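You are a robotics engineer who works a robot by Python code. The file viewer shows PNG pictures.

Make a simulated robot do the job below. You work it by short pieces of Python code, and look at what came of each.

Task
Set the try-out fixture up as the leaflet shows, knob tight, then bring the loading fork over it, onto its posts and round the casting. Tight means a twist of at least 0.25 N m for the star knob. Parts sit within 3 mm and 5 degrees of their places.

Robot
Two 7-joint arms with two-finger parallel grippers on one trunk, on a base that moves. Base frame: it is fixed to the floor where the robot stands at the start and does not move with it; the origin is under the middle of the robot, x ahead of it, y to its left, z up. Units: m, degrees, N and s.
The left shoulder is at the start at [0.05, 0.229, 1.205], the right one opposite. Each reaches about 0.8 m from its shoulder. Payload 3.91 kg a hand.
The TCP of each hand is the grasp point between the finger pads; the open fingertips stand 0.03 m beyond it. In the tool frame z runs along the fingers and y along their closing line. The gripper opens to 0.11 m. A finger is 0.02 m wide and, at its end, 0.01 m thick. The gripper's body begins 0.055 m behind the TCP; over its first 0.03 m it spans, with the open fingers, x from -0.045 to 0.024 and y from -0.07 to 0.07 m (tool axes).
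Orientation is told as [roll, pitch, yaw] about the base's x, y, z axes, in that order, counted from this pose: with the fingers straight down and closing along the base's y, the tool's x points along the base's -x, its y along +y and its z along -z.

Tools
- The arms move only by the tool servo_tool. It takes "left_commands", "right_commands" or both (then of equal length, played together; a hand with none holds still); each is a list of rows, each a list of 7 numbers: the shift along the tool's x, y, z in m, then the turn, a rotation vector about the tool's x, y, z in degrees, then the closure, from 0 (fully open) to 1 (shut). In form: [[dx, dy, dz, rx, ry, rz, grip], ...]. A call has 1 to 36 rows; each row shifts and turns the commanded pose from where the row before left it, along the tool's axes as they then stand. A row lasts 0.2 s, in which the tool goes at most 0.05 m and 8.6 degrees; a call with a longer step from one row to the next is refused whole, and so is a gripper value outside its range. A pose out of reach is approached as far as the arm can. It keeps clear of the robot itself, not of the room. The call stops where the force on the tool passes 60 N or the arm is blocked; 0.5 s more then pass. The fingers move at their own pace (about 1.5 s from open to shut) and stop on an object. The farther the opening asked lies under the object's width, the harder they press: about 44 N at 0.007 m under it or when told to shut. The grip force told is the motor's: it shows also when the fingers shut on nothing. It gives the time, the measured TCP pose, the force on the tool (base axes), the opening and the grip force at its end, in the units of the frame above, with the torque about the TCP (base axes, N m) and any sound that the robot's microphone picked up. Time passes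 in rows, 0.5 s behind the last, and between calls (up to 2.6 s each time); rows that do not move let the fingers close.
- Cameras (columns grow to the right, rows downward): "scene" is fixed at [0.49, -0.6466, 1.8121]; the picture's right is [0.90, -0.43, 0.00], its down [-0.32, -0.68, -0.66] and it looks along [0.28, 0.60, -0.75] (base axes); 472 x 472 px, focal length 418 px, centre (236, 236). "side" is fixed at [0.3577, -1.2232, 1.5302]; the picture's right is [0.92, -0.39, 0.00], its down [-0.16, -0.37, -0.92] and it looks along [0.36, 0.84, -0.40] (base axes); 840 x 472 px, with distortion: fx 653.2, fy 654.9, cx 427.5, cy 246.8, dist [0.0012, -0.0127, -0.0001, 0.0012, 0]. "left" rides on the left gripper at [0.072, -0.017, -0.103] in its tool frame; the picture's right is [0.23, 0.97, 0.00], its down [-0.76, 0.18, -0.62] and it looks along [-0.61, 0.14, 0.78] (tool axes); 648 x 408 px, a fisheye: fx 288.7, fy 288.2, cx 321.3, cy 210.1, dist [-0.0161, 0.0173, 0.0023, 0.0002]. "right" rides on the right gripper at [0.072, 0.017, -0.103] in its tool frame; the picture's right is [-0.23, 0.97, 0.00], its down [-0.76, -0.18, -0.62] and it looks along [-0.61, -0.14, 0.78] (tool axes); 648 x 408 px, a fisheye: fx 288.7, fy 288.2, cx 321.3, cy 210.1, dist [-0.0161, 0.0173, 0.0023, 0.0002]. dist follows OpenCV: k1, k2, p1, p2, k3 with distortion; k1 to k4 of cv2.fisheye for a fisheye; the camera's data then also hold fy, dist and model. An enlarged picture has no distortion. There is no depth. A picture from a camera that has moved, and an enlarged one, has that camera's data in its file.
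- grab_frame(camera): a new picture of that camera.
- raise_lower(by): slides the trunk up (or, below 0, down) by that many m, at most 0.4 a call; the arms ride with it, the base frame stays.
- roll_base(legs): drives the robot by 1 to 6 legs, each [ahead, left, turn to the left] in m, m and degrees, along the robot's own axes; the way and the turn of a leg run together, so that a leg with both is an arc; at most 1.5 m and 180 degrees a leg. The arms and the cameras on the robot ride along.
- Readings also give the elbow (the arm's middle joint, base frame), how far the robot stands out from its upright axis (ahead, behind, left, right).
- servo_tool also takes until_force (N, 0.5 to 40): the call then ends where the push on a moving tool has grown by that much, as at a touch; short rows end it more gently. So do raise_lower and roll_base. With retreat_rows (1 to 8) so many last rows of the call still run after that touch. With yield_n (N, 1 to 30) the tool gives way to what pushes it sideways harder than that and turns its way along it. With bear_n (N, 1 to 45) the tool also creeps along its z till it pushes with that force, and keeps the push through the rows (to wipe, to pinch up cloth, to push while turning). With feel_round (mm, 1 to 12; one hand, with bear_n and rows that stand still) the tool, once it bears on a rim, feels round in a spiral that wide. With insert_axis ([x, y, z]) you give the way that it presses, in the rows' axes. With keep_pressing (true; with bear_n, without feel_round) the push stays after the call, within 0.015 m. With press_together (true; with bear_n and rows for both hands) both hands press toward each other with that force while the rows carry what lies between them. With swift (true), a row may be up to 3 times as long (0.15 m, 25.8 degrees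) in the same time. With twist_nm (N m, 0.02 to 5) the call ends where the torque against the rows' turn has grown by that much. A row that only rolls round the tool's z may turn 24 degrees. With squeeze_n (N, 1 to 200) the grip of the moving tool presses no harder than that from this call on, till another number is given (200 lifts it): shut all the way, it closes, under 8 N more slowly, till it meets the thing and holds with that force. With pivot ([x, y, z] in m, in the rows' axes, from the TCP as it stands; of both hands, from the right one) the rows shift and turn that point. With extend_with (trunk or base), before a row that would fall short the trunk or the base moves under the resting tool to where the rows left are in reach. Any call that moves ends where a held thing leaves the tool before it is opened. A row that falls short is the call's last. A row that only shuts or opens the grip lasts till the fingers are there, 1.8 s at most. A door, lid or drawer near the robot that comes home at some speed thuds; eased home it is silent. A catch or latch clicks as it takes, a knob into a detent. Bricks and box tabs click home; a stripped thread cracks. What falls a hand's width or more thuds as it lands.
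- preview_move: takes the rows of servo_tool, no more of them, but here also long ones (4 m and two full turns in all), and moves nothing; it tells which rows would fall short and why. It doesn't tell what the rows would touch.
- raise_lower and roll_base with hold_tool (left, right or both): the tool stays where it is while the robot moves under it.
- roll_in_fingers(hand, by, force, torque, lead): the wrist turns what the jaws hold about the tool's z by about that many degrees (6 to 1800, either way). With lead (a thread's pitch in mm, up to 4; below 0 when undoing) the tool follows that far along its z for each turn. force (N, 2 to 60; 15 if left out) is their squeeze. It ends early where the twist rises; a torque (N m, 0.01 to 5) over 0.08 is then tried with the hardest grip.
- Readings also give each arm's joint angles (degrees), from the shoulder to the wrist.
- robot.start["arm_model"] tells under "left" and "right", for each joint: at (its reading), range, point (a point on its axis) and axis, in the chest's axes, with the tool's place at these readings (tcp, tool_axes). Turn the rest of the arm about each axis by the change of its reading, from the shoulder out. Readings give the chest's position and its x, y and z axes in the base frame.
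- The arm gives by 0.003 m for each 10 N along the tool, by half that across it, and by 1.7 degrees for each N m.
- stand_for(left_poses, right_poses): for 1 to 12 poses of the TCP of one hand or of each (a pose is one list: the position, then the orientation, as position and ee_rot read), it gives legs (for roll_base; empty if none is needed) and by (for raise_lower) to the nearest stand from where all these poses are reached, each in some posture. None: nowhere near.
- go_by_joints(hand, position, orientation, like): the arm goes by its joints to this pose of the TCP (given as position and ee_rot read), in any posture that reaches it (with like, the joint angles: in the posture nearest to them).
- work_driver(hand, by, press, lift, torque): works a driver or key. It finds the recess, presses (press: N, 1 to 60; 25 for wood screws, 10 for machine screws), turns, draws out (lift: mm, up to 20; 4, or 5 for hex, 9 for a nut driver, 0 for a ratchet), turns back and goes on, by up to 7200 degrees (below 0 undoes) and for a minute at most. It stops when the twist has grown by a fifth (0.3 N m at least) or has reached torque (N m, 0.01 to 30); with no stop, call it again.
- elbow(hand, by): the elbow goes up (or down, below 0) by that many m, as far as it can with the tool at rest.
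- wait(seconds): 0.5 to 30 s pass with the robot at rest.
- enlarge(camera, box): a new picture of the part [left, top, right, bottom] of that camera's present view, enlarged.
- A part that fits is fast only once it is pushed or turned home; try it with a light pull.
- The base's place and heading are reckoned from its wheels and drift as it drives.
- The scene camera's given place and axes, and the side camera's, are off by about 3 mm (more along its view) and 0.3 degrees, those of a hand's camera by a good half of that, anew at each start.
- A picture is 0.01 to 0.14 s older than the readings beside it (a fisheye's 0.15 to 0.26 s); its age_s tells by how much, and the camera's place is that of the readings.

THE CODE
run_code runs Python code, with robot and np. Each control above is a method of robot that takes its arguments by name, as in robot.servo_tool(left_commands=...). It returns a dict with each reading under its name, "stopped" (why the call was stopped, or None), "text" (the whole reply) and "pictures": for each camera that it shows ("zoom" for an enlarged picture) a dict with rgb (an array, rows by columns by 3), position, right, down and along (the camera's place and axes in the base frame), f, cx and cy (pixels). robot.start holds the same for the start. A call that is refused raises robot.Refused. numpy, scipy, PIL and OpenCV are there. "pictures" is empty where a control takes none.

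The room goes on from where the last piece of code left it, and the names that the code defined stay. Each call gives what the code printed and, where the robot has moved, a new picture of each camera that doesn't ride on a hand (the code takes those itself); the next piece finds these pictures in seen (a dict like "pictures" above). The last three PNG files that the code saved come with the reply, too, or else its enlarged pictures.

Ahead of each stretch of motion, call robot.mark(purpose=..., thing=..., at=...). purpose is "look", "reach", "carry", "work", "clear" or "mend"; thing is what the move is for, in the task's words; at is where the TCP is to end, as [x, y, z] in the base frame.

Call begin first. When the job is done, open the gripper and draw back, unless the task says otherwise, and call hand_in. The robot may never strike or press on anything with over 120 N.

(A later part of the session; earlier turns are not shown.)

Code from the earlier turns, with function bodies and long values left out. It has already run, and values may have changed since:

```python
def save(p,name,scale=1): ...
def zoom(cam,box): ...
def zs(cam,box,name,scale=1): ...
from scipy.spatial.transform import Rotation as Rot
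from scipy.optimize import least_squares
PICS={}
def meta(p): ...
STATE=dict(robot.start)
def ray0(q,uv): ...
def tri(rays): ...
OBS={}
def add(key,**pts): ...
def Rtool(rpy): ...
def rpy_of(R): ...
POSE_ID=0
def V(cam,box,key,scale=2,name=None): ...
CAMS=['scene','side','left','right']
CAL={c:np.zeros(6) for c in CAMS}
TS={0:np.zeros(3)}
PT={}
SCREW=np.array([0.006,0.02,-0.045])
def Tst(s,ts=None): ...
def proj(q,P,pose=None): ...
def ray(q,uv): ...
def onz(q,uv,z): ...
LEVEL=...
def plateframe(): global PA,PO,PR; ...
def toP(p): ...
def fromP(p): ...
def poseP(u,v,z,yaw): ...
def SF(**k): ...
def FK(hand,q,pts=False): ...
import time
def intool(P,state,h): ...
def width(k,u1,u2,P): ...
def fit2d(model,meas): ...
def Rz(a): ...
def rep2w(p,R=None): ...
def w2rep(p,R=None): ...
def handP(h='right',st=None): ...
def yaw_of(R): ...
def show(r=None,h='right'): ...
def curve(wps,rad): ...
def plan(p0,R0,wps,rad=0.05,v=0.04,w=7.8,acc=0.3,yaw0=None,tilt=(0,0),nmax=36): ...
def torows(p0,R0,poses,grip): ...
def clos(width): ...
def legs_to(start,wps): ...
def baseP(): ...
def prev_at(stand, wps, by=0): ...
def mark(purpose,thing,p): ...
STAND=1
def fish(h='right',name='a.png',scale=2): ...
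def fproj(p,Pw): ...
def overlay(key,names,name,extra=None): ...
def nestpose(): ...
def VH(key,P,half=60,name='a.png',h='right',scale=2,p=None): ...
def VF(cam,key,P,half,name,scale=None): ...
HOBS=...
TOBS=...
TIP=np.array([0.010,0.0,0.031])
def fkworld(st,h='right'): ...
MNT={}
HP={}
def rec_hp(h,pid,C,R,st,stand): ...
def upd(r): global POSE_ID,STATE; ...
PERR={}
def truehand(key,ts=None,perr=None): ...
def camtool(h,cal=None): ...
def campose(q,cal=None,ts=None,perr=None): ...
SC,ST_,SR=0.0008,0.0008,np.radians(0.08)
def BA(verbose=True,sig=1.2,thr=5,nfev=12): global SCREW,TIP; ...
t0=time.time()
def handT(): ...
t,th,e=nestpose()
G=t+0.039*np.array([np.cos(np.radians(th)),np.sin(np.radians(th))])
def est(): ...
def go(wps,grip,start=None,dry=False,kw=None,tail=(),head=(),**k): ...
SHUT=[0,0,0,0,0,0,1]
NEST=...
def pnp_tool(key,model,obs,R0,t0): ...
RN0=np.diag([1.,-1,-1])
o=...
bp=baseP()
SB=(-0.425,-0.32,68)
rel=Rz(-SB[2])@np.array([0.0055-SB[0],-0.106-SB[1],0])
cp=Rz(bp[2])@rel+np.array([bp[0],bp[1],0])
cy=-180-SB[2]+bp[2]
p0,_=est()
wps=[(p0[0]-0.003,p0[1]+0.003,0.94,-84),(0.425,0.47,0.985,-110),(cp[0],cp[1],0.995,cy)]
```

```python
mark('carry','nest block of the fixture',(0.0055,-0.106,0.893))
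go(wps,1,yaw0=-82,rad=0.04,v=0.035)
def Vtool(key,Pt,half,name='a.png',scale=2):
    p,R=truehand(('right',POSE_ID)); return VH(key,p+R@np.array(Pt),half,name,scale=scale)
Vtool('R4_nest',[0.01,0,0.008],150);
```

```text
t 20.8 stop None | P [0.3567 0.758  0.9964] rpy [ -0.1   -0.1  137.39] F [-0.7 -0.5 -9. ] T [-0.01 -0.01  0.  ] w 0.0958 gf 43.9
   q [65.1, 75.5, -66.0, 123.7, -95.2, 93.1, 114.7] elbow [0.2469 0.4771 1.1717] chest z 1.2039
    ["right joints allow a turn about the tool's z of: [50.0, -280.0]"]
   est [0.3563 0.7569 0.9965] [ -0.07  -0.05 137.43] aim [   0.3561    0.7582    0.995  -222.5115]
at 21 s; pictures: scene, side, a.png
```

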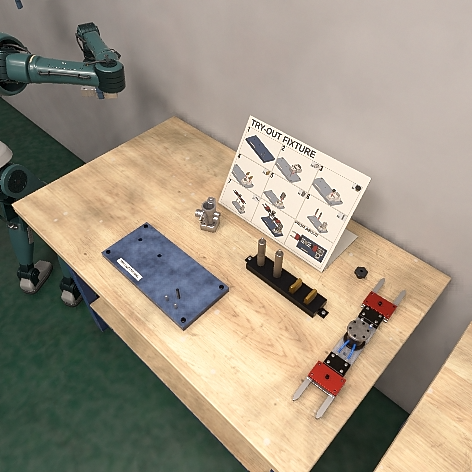

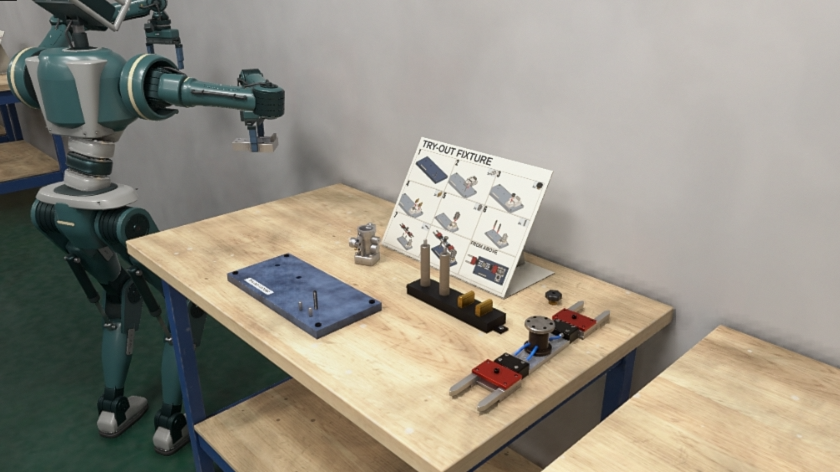

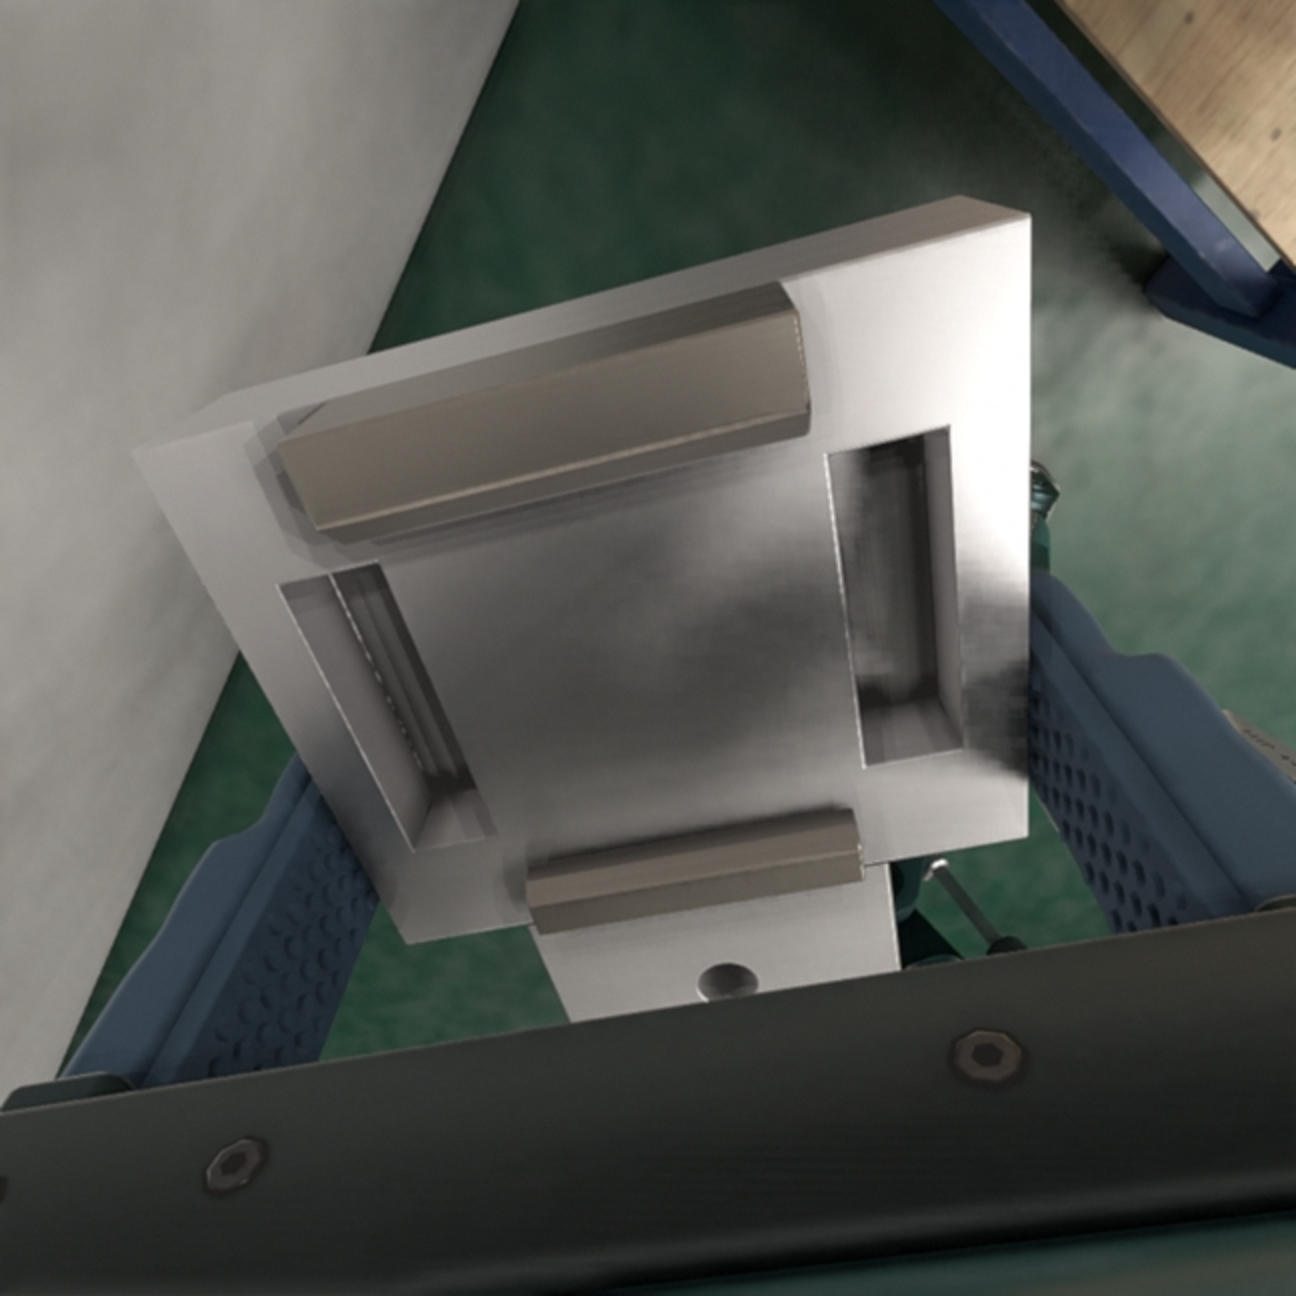

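```python
legs=legs_to(baseP(),[(-0.49,0.85,38),(-0.428,-0.32,68)]); print(legs)
STAND=2; TS[2]=TS[1].copy()
r=upd(robot.roll_base(legs=legs)); print(baseP()); show()
p=fish()
```

```text
[[-0.34911502808292855, 0.16727852310633726, 12.511538377966211], [-0.9074211618308041, -0.7623172520782535, 29.999999999999996]]
[-0.4291 -0.3028 67.7885]
t 30.0 stop None | P [ 0.0041 -0.0871  0.9961] rpy [  -0.1     0.   -179.91] F [-0.5  0.5 -7.3] T [-0.03  0.01  0.02] w 0.0958 gf 44.4
   q [65.1, 75.4, -66.0, 123.6, -95.2, 93.1, 114.6] elbow [ 0.1089 -0.3667  1.1699] chest z 1.2045
at 30 s; pictures: scene, side, a.png
```

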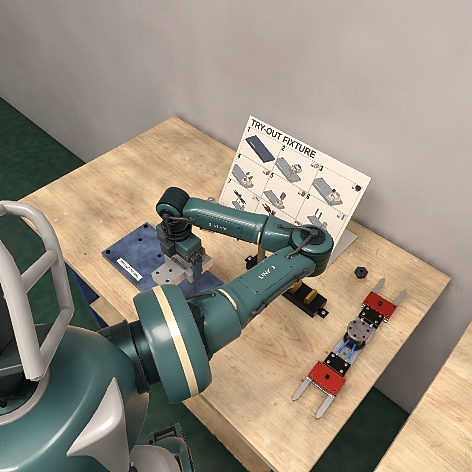

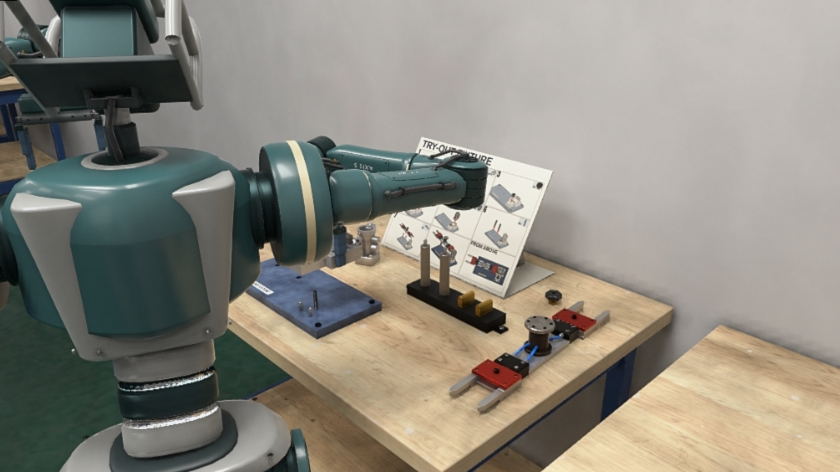

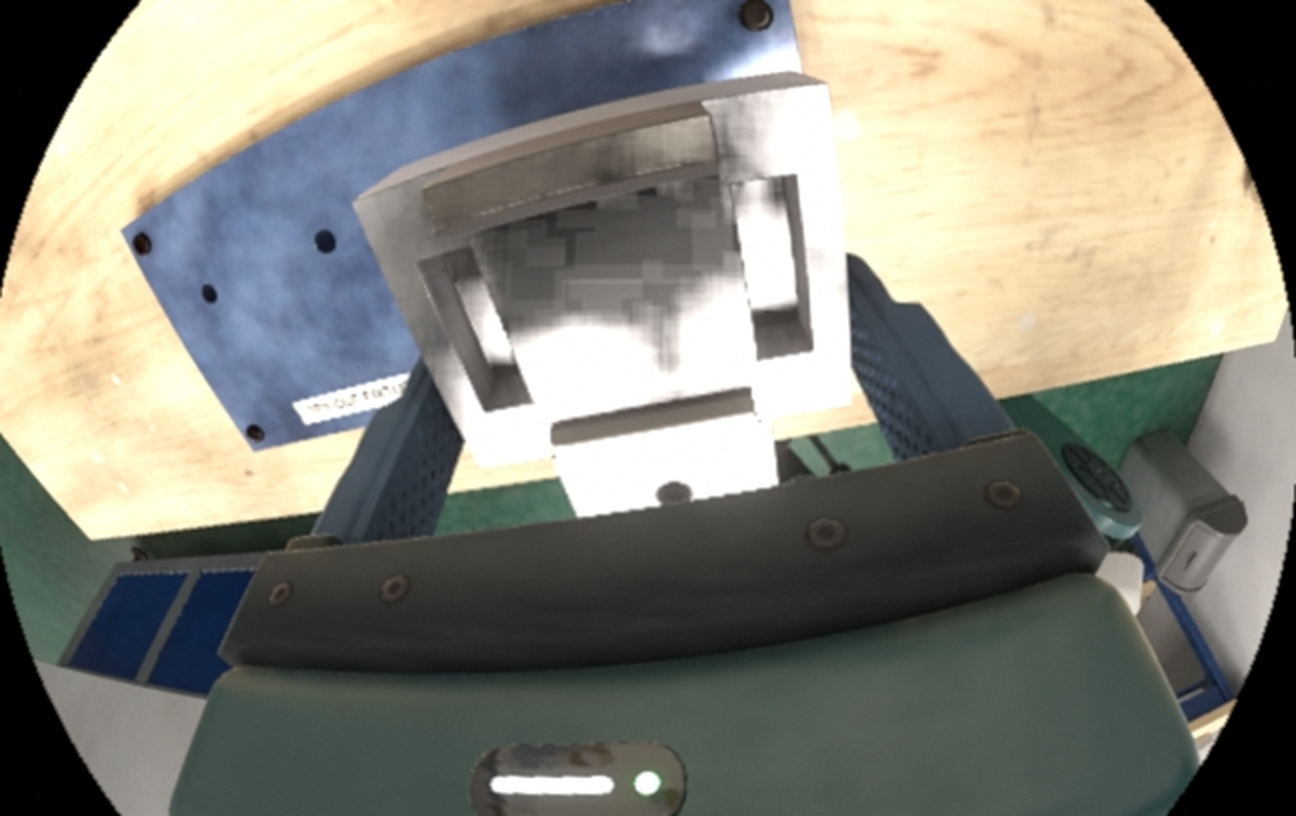

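```python
V('right',[50,100,215,235],'R5_a',2,'a.png')
V('right',[320,0,420,50],'R5_b',2,'b.png')
VF('side','D5',fromP([0.0,-0.1,0.925]),52,'c.png');
```

```text
at 30 s; pictures: a.png, b.png, c.png
```

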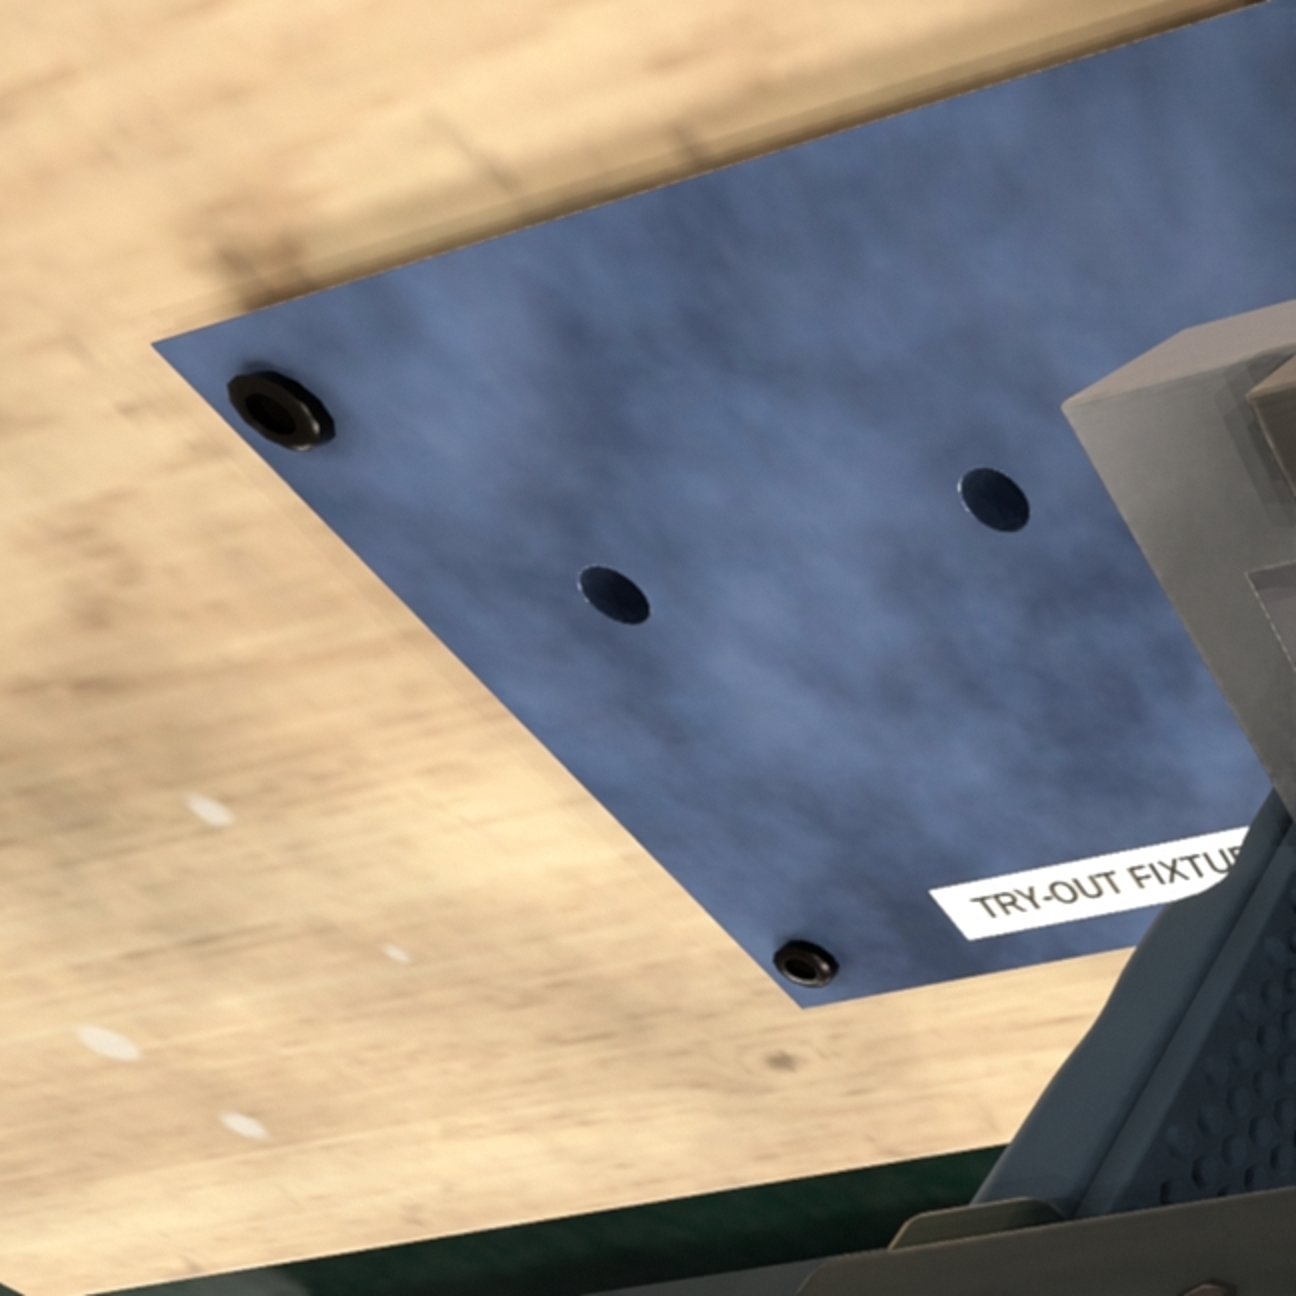

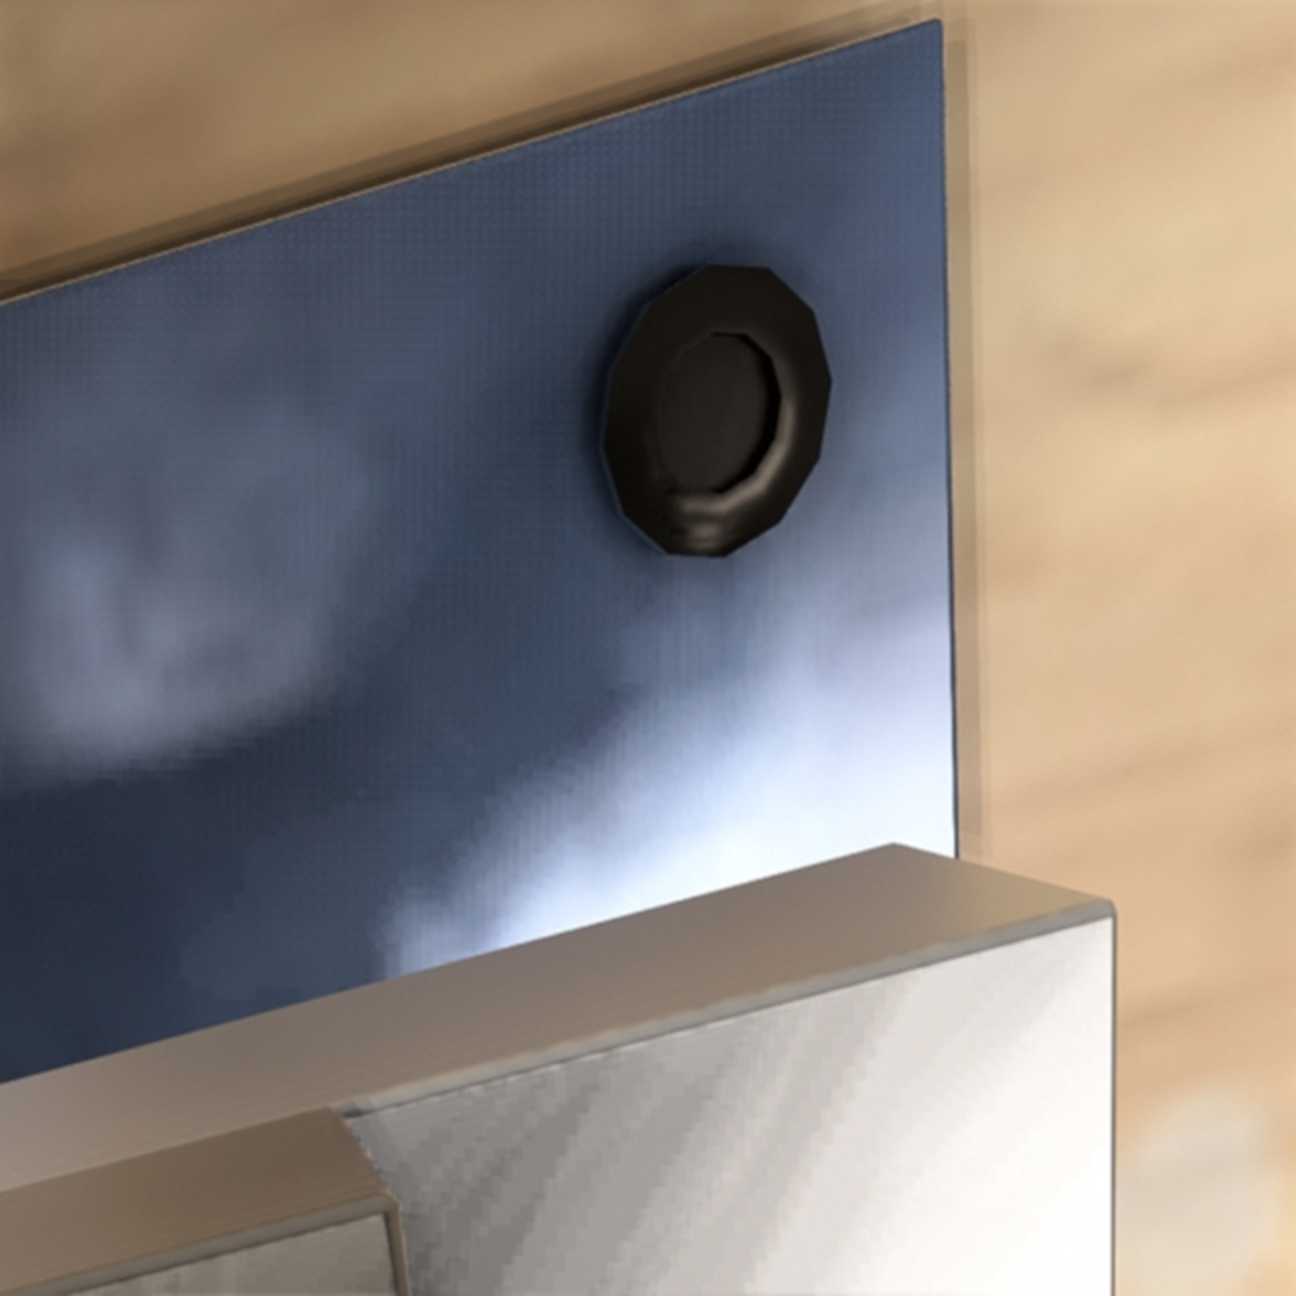

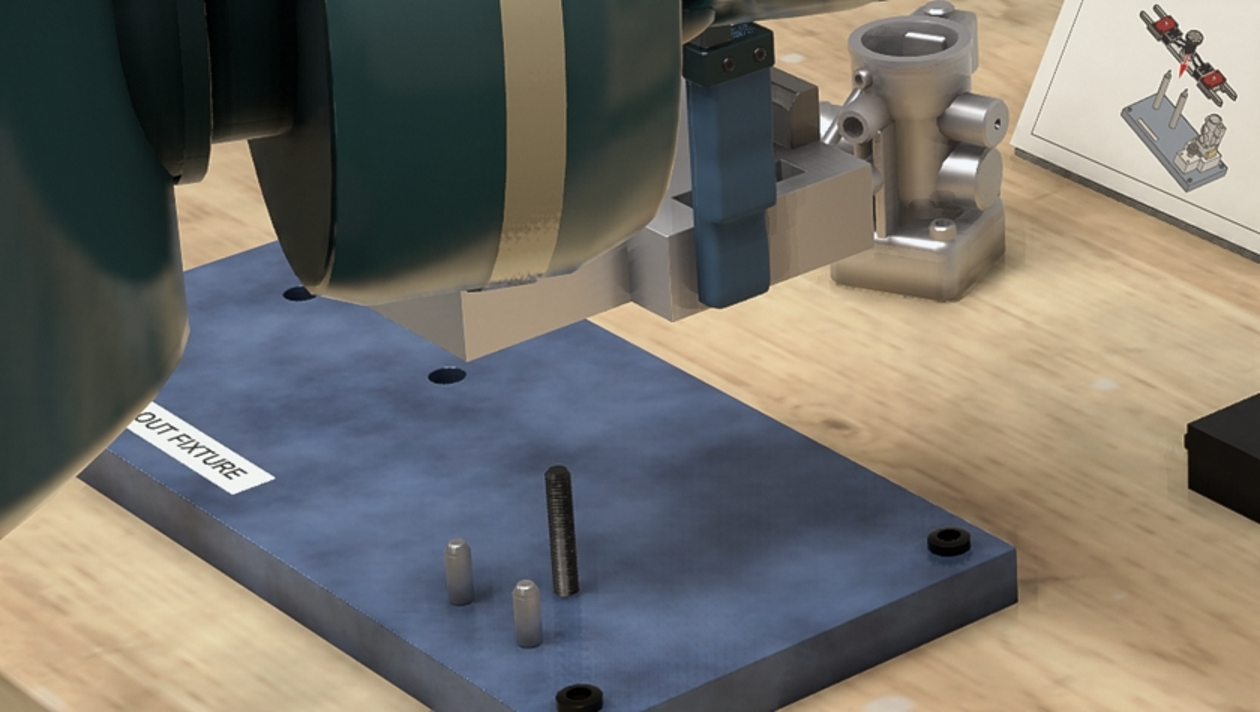

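```python
VF('scene','S5',fromP([0.0,-0.09,0.985]),40,'a.png')
Vtool('R5_nest',[0.01,0,0.008],150,'b.png');
```

```text
at 30 s; pictures: a.png, b.png
```

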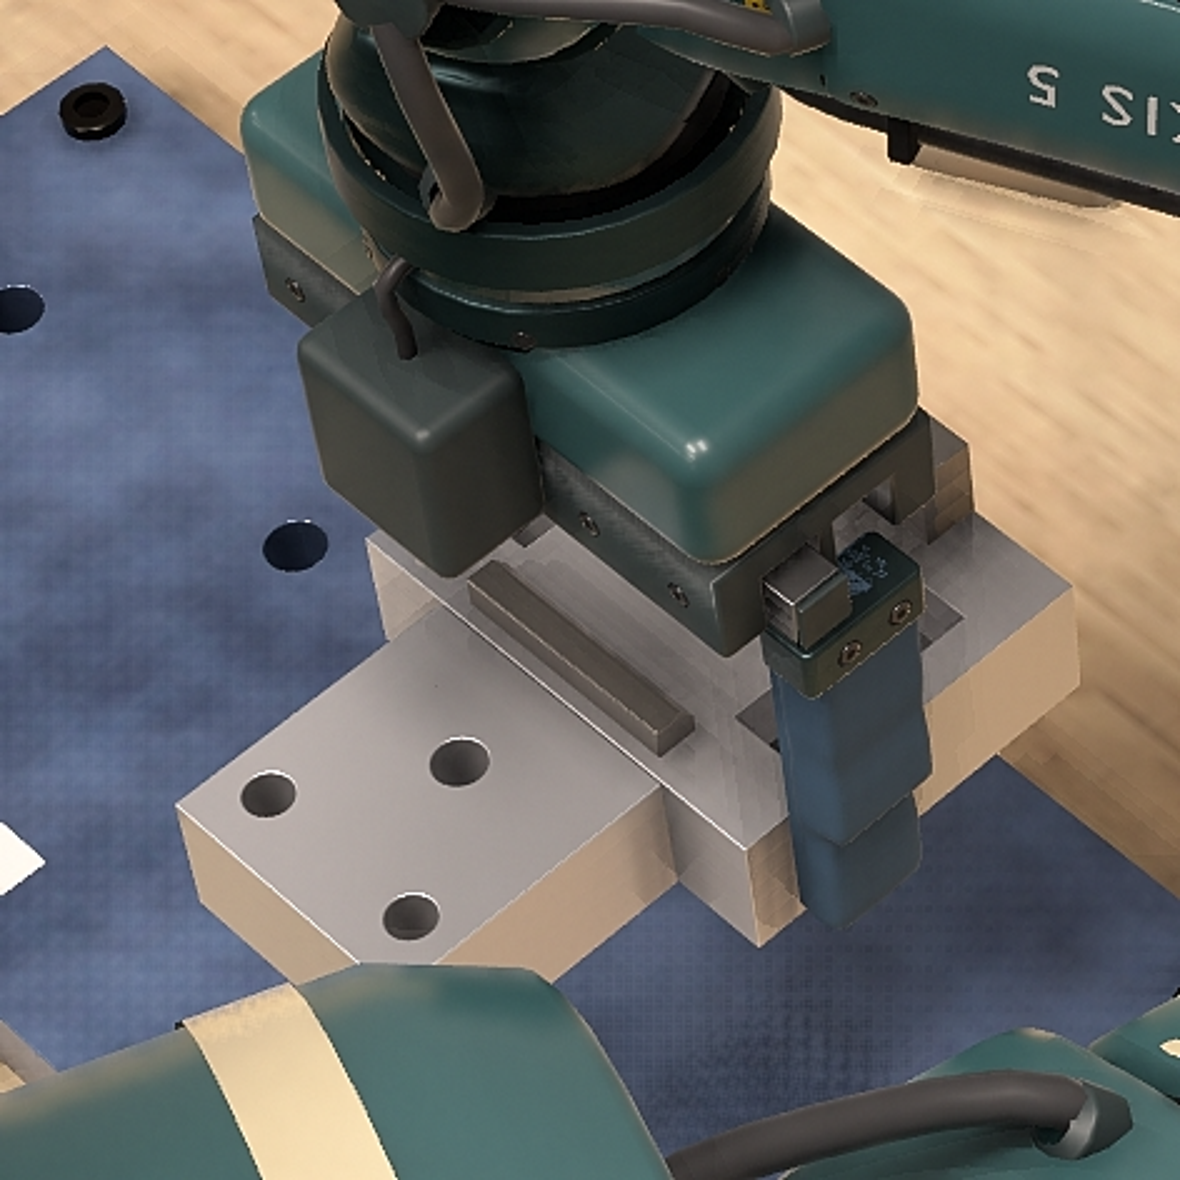

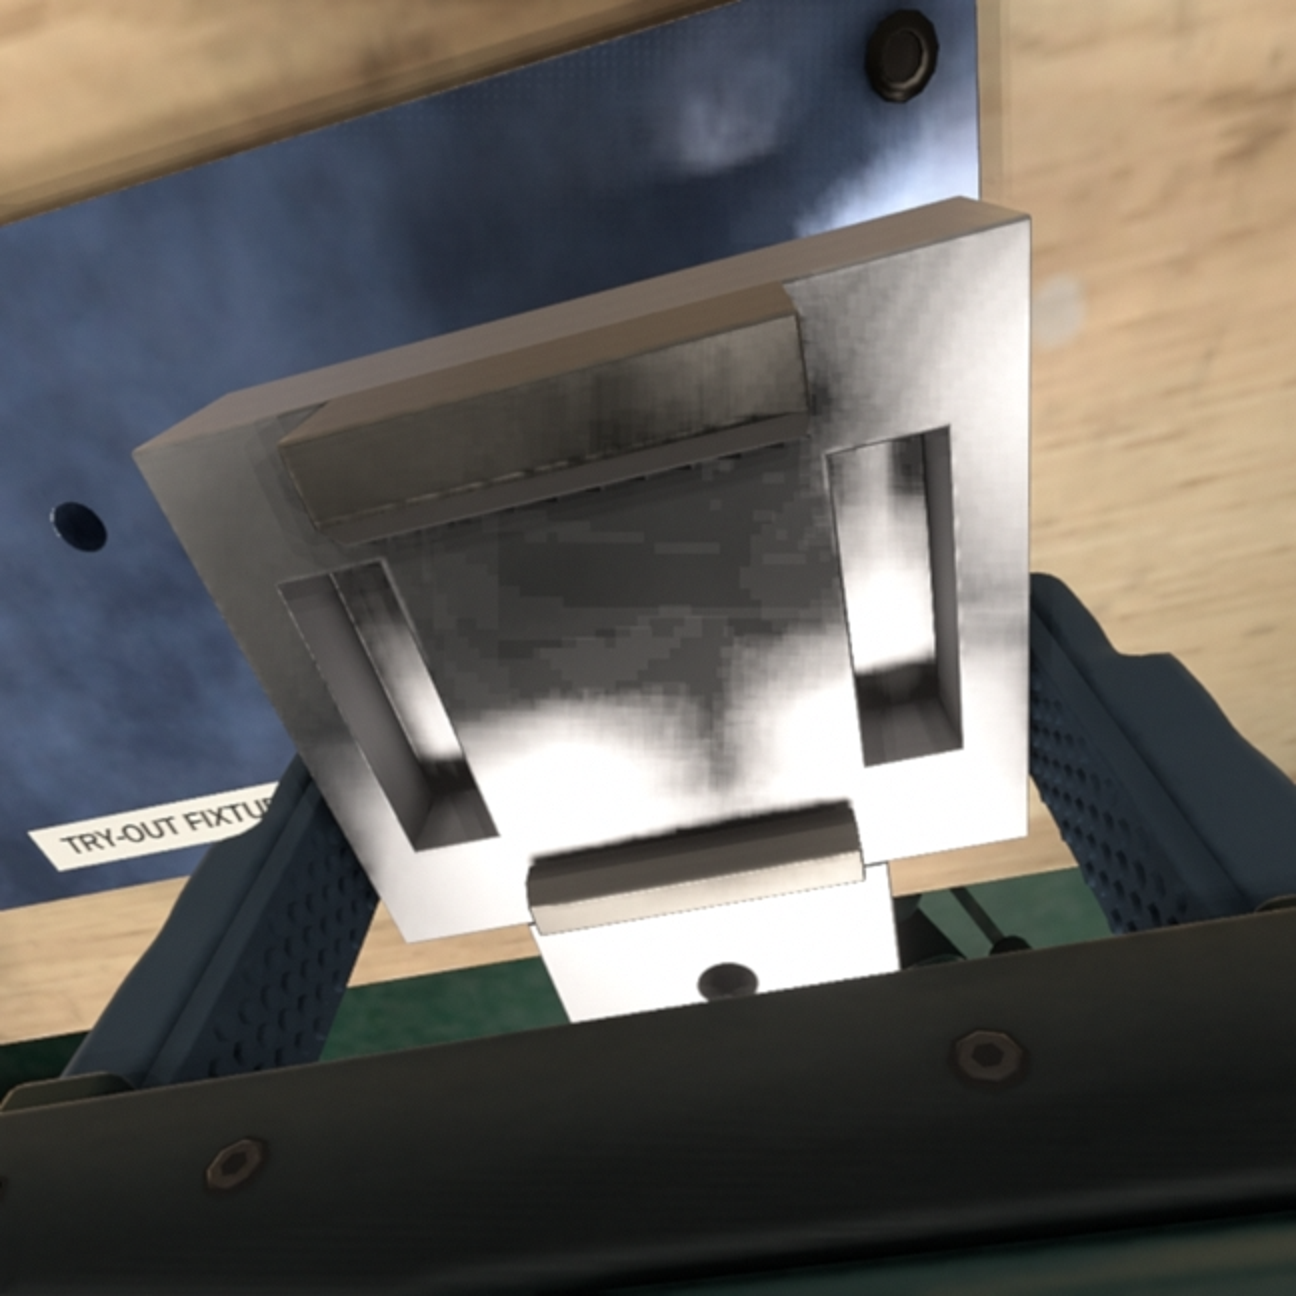

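```python
add('R5_a',pBL=(150,344),pFL=(803,1009),h1=(614,595),h2=(993,499.5),lab1=(969,940),lab2=(929,891))
add('R5_b',pBR=(941,19),kBR=(720,410)); PICS['R5_b']['sig']=4
add('D_plate',kBR=(1107,396)); add('S_plate',kBR=(1066,688))
HOBS+=[('D5','right',1,-1,(729,64)),('D5','right',1,1,(760,55)),('S5','right',1,-1,(849,654)),('S5','right',1,1,(901,611))]
HOBS+=[('D3','right',-1,1,(461,305)),('D3','right',-1,-1,(489,311))]
add('R5_nest',nS5=(728,982),nC5=(407,942),nD5=(1027,835),nB5=(1030,216)); add('S5',nS5=(460,761),nC5=(367,538),nD5=(747,850),nB5=(1074,586)); add('D5',nD5=(669,235),nB5=(871,165))
PICS['R5_nest']['sig']=1.5; PICS['S5']['sig']=1.5
BA(nfev=25)
o=dict(nA=(132,455),nB=(1030,216),nC=(407,942),nD=(1027,835),s1a=(277,584),s1b=(384,560),s1c=(499,835),s1d=(414,851),s2a=(826,454),s2b=(950,425),s2c=(962,747),s2d=(865,766),nS=(728,982),t3=(279,444))
tN,RN=pnp_tool('R5_nest',NEST,o,RN0,[-0.039,0,0.008])
p,R=est(); print('hand',p,rpy_of(R))
W={n:p+R@(tN+RN@NEST[n]) for n in NEST}
print('nest rot',Rot.from_matrix(R@RN).as_euler('xyz',degrees=True))
for n,uv in dict(nS=(460,761),nh1=(268,794),nh2=(411,916),nE=(176,805),nC=(367,538),nD=(747,850),nB=(1074,586)).items(): print(n,W[n],np.round(proj('S5',fromP(W[n]))-uv,1))
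for n,uv in dict(nFb=(467,361),nD=(669,235),nB=(871,165)).items(): print(n,np.round(proj('D5',fromP(W[n]))-uv,1))
for n in('d1','d2','stud','h1','h2','pBR','pFR'): print(n,toP(PT[n]))
print(baseP())
```

```text
cost 79.8 rms 0.7524968328810501 screw [ 0.0056  0.0161 -0.0474] tip [0.0095 0.0007 0.0305] TS {0: array([0., 0., 0.]), 1: array([ 0.0013,  0.0008, -0.0021]), 2: array([ 0.0028, -0.0157, -0.0024])}
scene [ 0.9 -2.3 -1.1] [-0.02 -0.14 -0.36]
side [0.1 1.3 1.3] [-0.05 -0.15  0.07]
left [ 0.4  1.2 -0.7] [-0.02  0.04 -0.04]
right [-0.2 -0.5  3.1] [-0.1  -0.16  0.16]
('right', 1) true-cam [ 0.88  1.59 -0.4 ] [0.035 0.01  0.037] true-tcp [ 0.4  -0.63  0.73]
('right', 2) true-cam [-0.23 -0.1  -0.24] [-0.011 -0.029  0.01 ] true-tcp [-1.03 -0.58 -0.55]
('right', 3) true-cam [0.68 0.75 0.18] [-0.001  0.011  0.015] true-tcp [-0.76 -0.62  0.08]
('right', 5) true-cam [-0.05  1.28 -0.92] [ 0.    -0.012 -0.012] true-tcp [ 0.05 -1.33  0.34]
[(('tip', 1, -1, 'R2_nest'), array([-0.3,  4.1])), (('tip', 1, -1, 'R_plate'), array([-0.4, -4.8]))]
pnp rms 1.38 t [-38.89  -0.06   7.08] rot [ 0.02 -0.01 -0.05]
hand [-0.0013 -0.1043  0.9964] [  -0.0699   -0.0167 -179.9475]
nest rot [0.0895 0.03   0.0986]
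nS [-0.0401 -0.1042  0.9894] [ 1.8 -1.8]
nh1 [-0.0661 -0.0862  0.9894] [ 2.7 -3. ]
nh2 [-0.066  -0.1222  0.9894] [ 2.4 -2.3]
nE [-0.0779 -0.0768  0.9892] [ 2.8 -2.9]
nC [-0.0199 -0.0567  0.9893] [ 2.5 -1.7]
nD [-0.0199 -0.1519  0.9891] [-0.7 -1.8]
nB [ 0.0554 -0.1518  0.9892] [-0.6 -1.4]
nFb [-1.4 -2.2]
nD [-1.5  0.2]
nB [-0.1 -2.3]
d1 [-0.0594 -0.088   0.8783]
d2 [-0.0595 -0.124   0.8783]
stud [-0.0336 -0.1065  0.9006]
h1 [0.025  0.1353 0.8579]
h2 [0.0251 0.0454 0.858 ]
pBR [ 0.0843 -0.1797  0.858 ]
pFR [-0.0843 -0.1798  0.8575]
[-0.4342 -0.3182 67.7296]
at 30 s; pictures: none, as the robot has not moved
```

```python
ST=np.array([-0.0335,-0.1061])
def hand_for(Pobj,Robj,tO,RO):
    R=Robj@RO.T; return np.asarray(Pobj)-R@tO,R
pg,Rg=hand_for([ST[0],ST[1],0.858+0.0274],np.eye(3),tN,RN); print(pg,rpy_of(Rg))
yw=yaw_of(Rg); yw=yw-360 if yw>0 else yw
mark('carry','nest block of the fixture',pg)
go([(pg[0],pg[1],0.965,yw),(pg[0],pg[1],pg[2]+0.0425+0.005,yw)],1,v=0.02,rad=0.015)
V('right',[0,70,190,215],'R6_a',2,'a.png')
V('right',[330,0,500,70],'R6_b',2,'b.png')
VF('side','D6',fromP([-0.01,-0.12,0.91]),40,'c.png');
```

```text
[ 0.0054 -0.1062  0.8925] [  0.0196   0.0134 179.954 ]
t 31.5 stop None | P [ 0.0059 -0.1053  0.94  ] rpy [  -0.1     0.   -179.87] F [ 0.5 -1.  -8.8] T [-0.02 -0.02  0.01] w 0.0958 gf 43.4
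   q [58.4, 75.3, -69.7, 121.2, -102.0, 85.1, 112.8] elbow [ 0.1024 -0.3879  1.1605] chest z 1.2045
    ["right joints allow a turn about the tool's z of: [60.0, -280.0]"]
   est [ 0.0058 -0.1059  0.9406] [  -0.07   -0.11 -179.87] aim [   0.0054   -0.1062    0.94   -180.046 ]
at 32 s; pictures: scene, side, a.png, b.png, c.png
```

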